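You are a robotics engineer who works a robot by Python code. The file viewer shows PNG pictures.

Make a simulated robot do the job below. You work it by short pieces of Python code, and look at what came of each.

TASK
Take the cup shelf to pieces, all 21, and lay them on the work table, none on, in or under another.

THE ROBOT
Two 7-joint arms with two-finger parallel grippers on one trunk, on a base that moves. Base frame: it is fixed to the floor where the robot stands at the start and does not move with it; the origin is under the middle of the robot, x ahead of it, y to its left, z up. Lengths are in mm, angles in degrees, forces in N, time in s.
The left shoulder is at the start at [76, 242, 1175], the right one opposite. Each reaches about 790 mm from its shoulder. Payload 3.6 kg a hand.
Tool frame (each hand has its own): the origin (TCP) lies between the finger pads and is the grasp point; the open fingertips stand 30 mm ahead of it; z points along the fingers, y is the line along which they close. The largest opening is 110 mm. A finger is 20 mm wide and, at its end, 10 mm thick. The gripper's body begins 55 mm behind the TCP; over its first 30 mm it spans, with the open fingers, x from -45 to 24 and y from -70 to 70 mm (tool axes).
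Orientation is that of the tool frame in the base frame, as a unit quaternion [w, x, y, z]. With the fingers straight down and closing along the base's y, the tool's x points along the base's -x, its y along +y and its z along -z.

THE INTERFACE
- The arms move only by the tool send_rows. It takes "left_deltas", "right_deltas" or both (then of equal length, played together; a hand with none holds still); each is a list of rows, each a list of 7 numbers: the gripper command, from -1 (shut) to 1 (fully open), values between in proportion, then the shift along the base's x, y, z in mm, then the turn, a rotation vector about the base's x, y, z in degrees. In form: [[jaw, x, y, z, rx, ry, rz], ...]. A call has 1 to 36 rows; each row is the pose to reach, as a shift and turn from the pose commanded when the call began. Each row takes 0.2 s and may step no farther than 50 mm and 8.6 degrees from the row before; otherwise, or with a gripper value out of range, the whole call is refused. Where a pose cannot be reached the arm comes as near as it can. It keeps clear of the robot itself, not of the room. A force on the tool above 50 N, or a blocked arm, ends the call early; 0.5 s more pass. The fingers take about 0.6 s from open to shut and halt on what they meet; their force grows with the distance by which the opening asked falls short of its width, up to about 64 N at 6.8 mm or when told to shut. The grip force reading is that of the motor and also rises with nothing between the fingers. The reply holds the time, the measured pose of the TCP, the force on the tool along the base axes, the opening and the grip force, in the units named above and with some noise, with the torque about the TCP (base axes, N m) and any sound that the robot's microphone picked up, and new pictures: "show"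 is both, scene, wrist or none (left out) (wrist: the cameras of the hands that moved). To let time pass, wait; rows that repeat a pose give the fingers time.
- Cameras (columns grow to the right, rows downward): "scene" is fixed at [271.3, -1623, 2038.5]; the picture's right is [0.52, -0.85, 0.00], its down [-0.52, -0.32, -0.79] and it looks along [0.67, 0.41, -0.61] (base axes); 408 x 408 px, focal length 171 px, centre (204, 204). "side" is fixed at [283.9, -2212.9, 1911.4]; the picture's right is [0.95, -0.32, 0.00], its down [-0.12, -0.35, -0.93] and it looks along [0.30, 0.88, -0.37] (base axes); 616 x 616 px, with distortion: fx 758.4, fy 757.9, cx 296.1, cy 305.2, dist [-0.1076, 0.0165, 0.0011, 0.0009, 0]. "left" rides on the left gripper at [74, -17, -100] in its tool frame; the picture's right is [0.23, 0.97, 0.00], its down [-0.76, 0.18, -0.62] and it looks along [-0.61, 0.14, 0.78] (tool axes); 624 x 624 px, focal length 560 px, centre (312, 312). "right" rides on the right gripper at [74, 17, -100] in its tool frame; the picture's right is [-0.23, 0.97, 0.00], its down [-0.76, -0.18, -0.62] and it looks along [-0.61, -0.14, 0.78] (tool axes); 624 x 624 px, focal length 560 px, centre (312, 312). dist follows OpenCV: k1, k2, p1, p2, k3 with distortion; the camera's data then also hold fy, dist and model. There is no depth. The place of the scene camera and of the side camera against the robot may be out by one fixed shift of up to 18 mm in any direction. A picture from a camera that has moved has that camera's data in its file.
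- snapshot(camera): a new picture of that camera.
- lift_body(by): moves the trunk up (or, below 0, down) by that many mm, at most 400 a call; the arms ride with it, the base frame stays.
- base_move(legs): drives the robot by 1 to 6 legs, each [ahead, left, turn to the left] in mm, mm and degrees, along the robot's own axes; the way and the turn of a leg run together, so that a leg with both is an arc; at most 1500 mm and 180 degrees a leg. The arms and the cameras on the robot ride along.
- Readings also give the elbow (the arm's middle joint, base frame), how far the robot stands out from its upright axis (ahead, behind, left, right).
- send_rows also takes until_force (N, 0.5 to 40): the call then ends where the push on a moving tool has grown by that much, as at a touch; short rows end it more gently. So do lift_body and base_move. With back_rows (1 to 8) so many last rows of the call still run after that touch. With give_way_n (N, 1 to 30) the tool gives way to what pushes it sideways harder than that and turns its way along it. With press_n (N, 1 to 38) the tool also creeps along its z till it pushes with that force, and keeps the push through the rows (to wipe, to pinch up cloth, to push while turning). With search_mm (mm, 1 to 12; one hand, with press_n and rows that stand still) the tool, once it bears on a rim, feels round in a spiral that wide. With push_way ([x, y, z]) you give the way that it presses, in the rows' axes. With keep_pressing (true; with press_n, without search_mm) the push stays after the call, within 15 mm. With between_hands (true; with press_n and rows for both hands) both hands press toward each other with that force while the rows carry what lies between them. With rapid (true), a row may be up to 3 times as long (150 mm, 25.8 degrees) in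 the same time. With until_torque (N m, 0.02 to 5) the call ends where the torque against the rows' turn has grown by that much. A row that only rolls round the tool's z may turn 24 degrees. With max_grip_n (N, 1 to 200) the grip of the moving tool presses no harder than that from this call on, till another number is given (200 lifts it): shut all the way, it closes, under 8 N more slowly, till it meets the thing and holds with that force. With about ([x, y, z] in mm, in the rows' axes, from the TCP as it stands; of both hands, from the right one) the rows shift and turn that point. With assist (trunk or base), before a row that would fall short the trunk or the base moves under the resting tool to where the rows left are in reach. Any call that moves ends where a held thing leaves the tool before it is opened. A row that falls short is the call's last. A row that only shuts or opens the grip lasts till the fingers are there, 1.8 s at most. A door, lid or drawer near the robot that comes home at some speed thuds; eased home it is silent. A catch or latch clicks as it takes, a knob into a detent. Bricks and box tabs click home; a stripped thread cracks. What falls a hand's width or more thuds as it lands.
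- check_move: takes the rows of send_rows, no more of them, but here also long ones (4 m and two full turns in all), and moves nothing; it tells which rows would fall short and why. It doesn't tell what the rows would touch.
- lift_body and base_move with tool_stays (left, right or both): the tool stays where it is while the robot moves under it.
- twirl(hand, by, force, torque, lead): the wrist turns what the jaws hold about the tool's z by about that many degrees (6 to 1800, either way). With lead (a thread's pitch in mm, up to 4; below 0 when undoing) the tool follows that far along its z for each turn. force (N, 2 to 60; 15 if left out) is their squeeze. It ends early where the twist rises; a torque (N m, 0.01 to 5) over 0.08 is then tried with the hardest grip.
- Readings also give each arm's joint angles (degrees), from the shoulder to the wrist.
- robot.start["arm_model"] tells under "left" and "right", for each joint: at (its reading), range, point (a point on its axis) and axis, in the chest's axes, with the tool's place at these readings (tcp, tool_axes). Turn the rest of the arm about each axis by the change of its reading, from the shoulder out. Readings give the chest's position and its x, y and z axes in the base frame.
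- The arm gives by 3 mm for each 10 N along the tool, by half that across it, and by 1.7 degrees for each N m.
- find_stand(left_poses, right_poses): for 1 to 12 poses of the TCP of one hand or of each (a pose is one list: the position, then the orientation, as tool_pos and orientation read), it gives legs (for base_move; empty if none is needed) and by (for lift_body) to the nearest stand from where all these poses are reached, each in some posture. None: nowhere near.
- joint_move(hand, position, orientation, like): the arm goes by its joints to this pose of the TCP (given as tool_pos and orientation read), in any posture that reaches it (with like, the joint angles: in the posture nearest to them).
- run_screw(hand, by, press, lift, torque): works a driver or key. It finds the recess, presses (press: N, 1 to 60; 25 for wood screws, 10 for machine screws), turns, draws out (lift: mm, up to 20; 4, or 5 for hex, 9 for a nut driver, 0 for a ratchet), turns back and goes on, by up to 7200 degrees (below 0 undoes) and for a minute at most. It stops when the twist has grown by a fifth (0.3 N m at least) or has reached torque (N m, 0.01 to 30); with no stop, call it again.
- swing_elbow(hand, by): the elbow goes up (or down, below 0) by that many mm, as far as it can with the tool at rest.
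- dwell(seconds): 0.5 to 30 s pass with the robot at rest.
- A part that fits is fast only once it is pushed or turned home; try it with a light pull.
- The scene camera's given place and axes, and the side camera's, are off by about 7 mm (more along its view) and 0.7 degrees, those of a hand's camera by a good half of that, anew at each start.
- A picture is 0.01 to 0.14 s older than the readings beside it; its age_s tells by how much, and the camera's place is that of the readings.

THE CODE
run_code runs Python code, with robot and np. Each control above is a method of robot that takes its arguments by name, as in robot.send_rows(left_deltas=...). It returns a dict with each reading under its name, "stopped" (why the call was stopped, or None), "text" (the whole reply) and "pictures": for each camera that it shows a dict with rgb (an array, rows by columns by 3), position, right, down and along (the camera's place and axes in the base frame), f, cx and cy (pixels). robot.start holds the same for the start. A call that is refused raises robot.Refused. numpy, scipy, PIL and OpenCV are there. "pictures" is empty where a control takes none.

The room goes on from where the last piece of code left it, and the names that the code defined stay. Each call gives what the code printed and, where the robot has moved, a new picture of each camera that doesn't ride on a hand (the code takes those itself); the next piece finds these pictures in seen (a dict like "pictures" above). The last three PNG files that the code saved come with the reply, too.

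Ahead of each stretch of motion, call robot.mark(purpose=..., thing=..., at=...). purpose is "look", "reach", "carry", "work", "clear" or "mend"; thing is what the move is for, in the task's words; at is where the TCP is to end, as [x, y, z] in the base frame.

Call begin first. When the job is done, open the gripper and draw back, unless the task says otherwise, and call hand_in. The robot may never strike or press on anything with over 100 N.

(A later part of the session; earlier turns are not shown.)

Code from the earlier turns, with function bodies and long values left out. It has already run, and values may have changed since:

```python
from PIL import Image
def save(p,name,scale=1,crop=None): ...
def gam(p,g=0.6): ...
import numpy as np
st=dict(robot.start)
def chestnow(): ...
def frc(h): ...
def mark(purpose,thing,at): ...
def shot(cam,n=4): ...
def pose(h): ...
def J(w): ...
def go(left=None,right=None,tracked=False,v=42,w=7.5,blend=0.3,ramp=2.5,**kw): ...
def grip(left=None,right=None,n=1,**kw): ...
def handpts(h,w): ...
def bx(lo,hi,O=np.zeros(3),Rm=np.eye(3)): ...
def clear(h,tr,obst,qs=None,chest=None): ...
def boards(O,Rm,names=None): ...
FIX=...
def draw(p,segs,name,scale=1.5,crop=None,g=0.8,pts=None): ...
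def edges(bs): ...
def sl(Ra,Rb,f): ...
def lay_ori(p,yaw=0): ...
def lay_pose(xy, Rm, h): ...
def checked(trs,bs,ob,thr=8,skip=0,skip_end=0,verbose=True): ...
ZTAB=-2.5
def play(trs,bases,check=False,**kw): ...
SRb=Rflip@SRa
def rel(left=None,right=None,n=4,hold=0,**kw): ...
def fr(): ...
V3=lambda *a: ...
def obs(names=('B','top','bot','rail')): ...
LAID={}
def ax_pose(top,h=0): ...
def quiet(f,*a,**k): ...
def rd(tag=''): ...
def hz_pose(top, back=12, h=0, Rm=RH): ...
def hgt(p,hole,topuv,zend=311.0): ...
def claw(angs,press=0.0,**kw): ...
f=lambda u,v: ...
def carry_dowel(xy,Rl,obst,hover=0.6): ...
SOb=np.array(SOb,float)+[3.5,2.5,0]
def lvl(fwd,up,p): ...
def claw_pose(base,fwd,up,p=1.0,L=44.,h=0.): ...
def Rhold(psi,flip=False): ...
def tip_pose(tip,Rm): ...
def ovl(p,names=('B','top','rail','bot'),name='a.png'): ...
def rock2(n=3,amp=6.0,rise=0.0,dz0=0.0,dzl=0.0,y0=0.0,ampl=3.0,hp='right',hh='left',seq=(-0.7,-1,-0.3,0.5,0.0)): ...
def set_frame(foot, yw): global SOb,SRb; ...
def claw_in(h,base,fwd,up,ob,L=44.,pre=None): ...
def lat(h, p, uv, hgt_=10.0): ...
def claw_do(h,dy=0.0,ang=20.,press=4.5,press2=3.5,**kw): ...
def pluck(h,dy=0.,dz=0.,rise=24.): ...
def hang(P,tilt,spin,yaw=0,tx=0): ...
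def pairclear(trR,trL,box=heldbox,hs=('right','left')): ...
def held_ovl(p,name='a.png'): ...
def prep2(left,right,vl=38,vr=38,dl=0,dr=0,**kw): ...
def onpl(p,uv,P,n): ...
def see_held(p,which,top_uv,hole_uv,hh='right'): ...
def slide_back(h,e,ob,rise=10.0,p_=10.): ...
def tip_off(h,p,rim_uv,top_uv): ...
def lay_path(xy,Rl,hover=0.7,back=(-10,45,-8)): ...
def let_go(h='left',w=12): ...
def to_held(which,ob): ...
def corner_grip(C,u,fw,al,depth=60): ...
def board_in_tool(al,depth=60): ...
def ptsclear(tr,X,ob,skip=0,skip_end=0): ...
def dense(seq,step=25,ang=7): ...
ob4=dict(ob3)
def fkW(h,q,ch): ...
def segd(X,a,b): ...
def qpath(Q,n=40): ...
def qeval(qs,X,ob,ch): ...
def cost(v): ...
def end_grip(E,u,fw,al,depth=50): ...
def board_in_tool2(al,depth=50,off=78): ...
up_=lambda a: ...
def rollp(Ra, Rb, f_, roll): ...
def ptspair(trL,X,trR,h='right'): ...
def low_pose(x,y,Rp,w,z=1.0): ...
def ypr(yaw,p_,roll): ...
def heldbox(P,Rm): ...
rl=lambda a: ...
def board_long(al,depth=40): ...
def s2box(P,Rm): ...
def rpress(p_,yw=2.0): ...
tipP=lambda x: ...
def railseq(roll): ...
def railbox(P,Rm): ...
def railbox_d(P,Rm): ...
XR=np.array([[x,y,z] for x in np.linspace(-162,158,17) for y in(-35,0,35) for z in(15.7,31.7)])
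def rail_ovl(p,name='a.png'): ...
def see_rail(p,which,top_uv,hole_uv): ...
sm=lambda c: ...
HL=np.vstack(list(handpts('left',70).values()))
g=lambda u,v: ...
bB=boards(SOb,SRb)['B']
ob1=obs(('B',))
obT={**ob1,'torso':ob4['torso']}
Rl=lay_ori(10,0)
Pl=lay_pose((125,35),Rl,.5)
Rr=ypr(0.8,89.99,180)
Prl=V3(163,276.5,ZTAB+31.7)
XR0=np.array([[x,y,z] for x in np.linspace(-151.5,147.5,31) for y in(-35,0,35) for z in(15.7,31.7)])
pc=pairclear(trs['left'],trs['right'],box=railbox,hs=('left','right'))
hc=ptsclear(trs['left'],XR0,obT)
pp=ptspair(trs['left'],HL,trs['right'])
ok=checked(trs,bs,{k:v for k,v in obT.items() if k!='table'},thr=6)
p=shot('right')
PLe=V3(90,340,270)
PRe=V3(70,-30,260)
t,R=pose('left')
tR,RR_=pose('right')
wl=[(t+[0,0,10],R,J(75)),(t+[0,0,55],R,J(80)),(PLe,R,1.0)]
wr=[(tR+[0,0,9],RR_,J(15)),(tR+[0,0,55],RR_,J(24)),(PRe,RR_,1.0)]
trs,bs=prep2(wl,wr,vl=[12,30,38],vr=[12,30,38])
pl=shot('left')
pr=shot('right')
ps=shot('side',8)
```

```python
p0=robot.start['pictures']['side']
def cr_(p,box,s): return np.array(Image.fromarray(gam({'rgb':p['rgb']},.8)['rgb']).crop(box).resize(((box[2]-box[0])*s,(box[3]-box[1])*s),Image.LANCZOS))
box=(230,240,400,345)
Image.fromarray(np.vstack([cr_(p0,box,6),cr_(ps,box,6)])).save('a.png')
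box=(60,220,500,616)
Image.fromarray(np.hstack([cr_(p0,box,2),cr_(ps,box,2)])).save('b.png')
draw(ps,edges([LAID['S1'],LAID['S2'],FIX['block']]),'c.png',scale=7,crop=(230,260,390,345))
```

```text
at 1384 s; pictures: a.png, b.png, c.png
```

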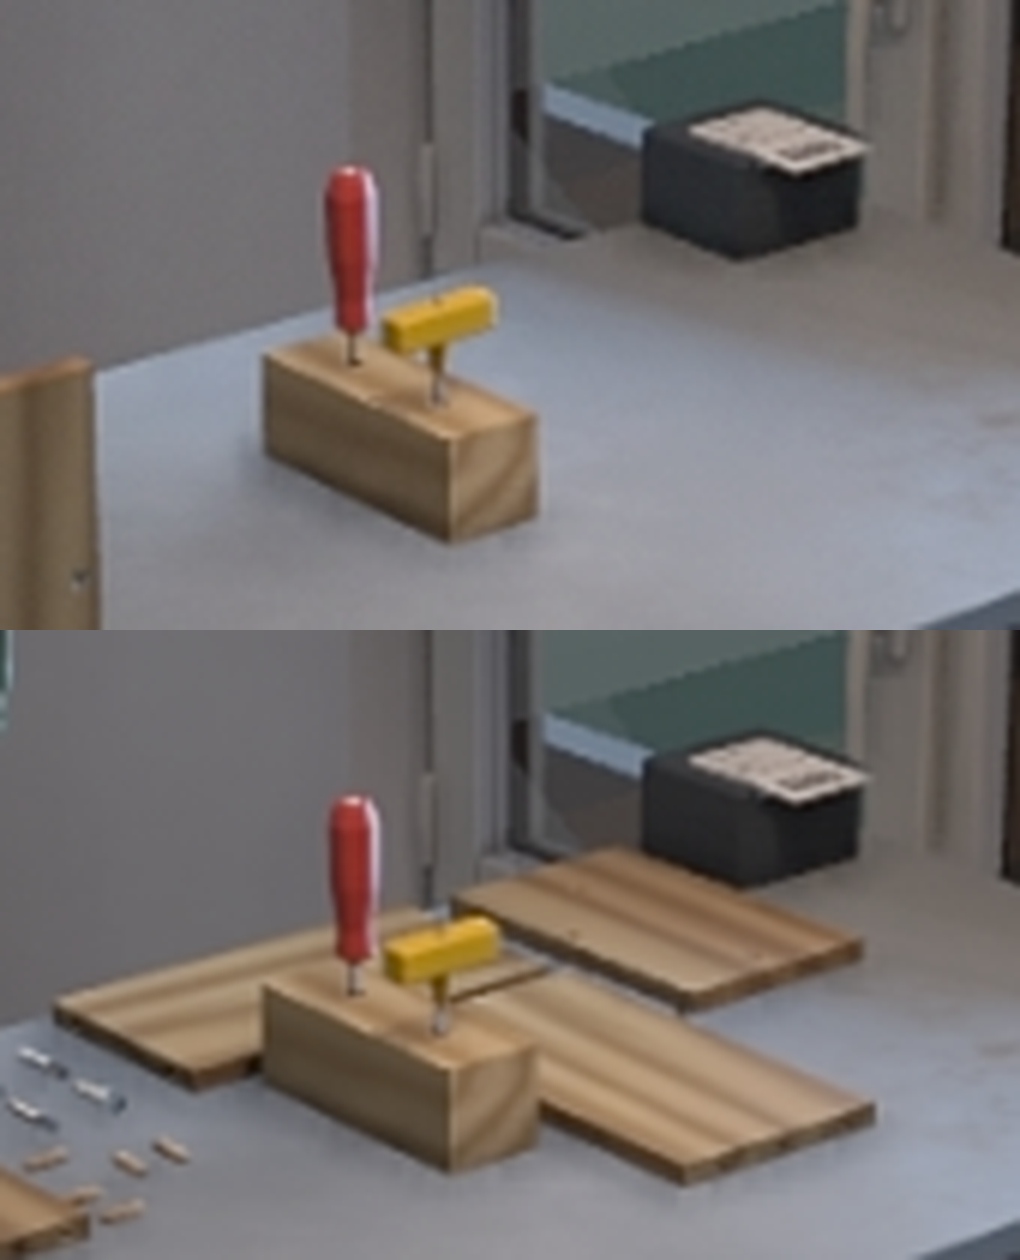

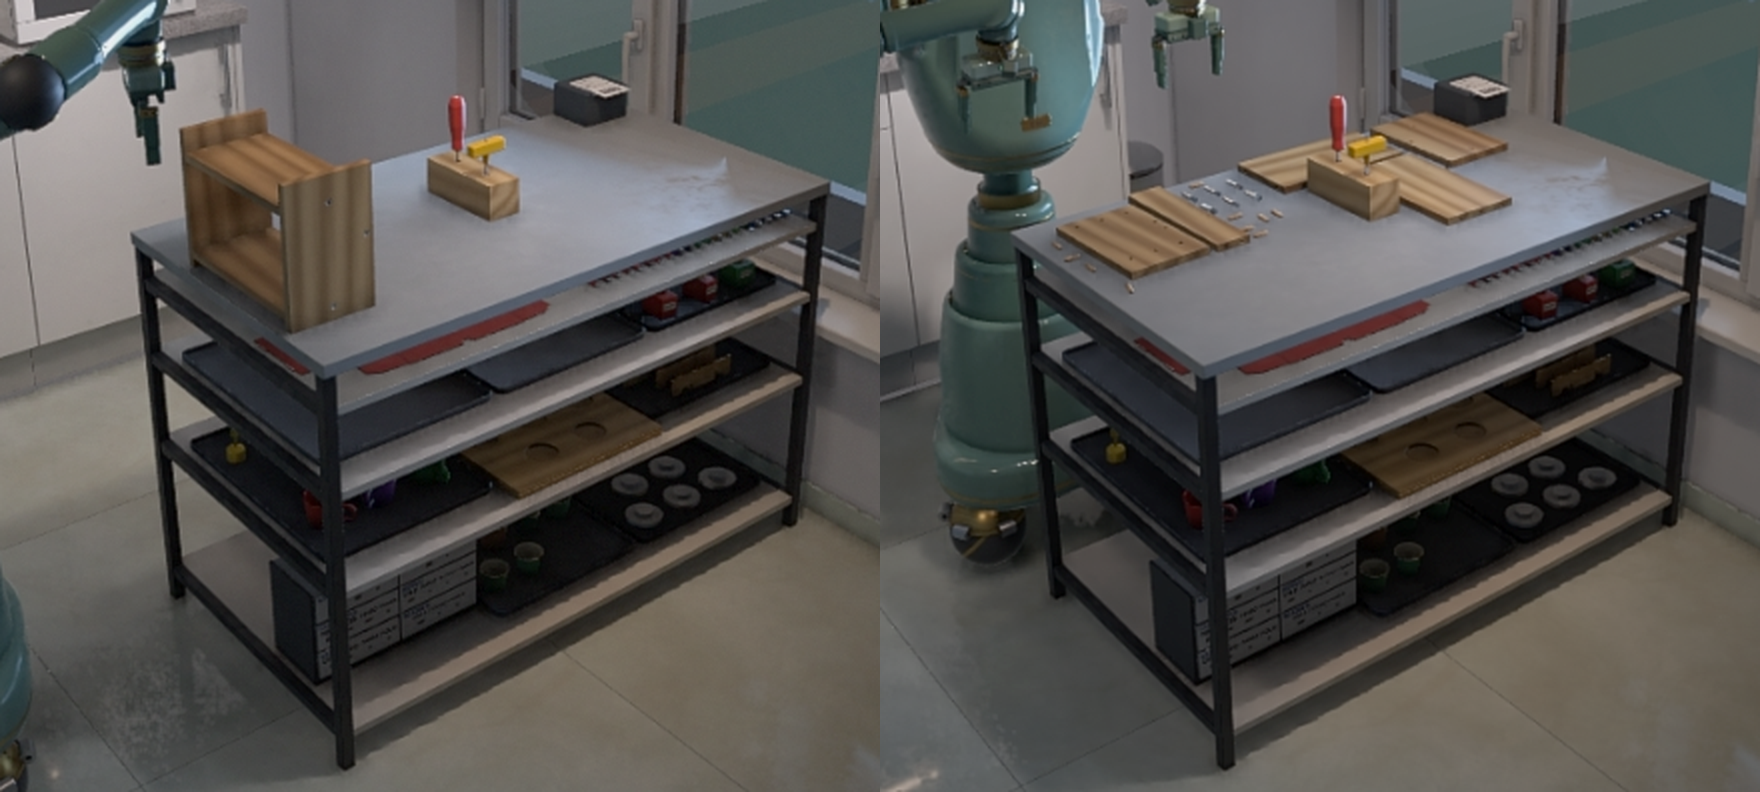

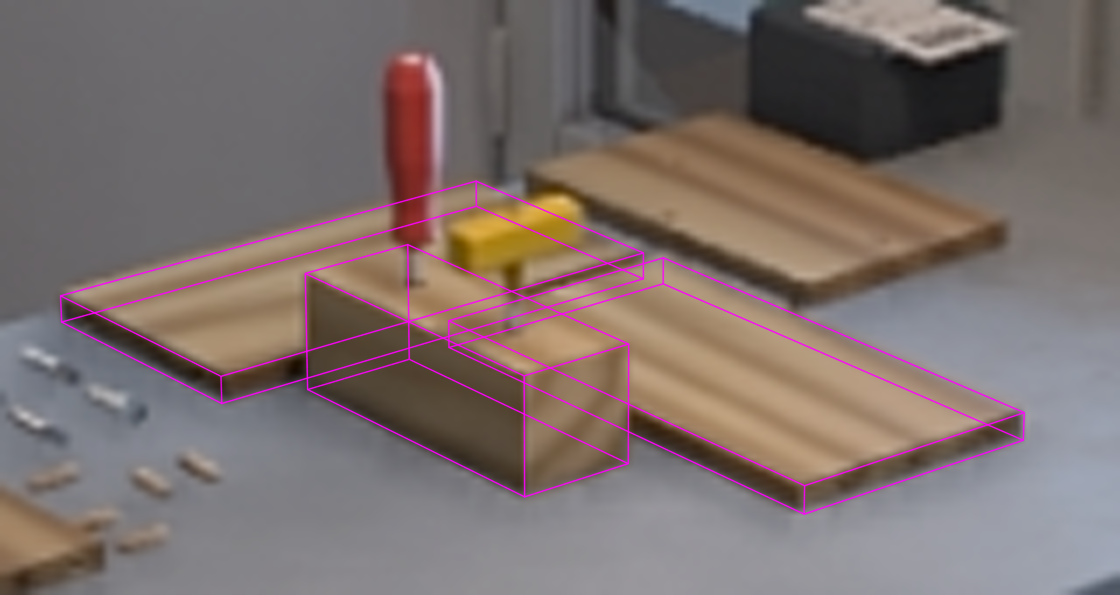

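Request:
hand_in()

```text
Handed in.
```

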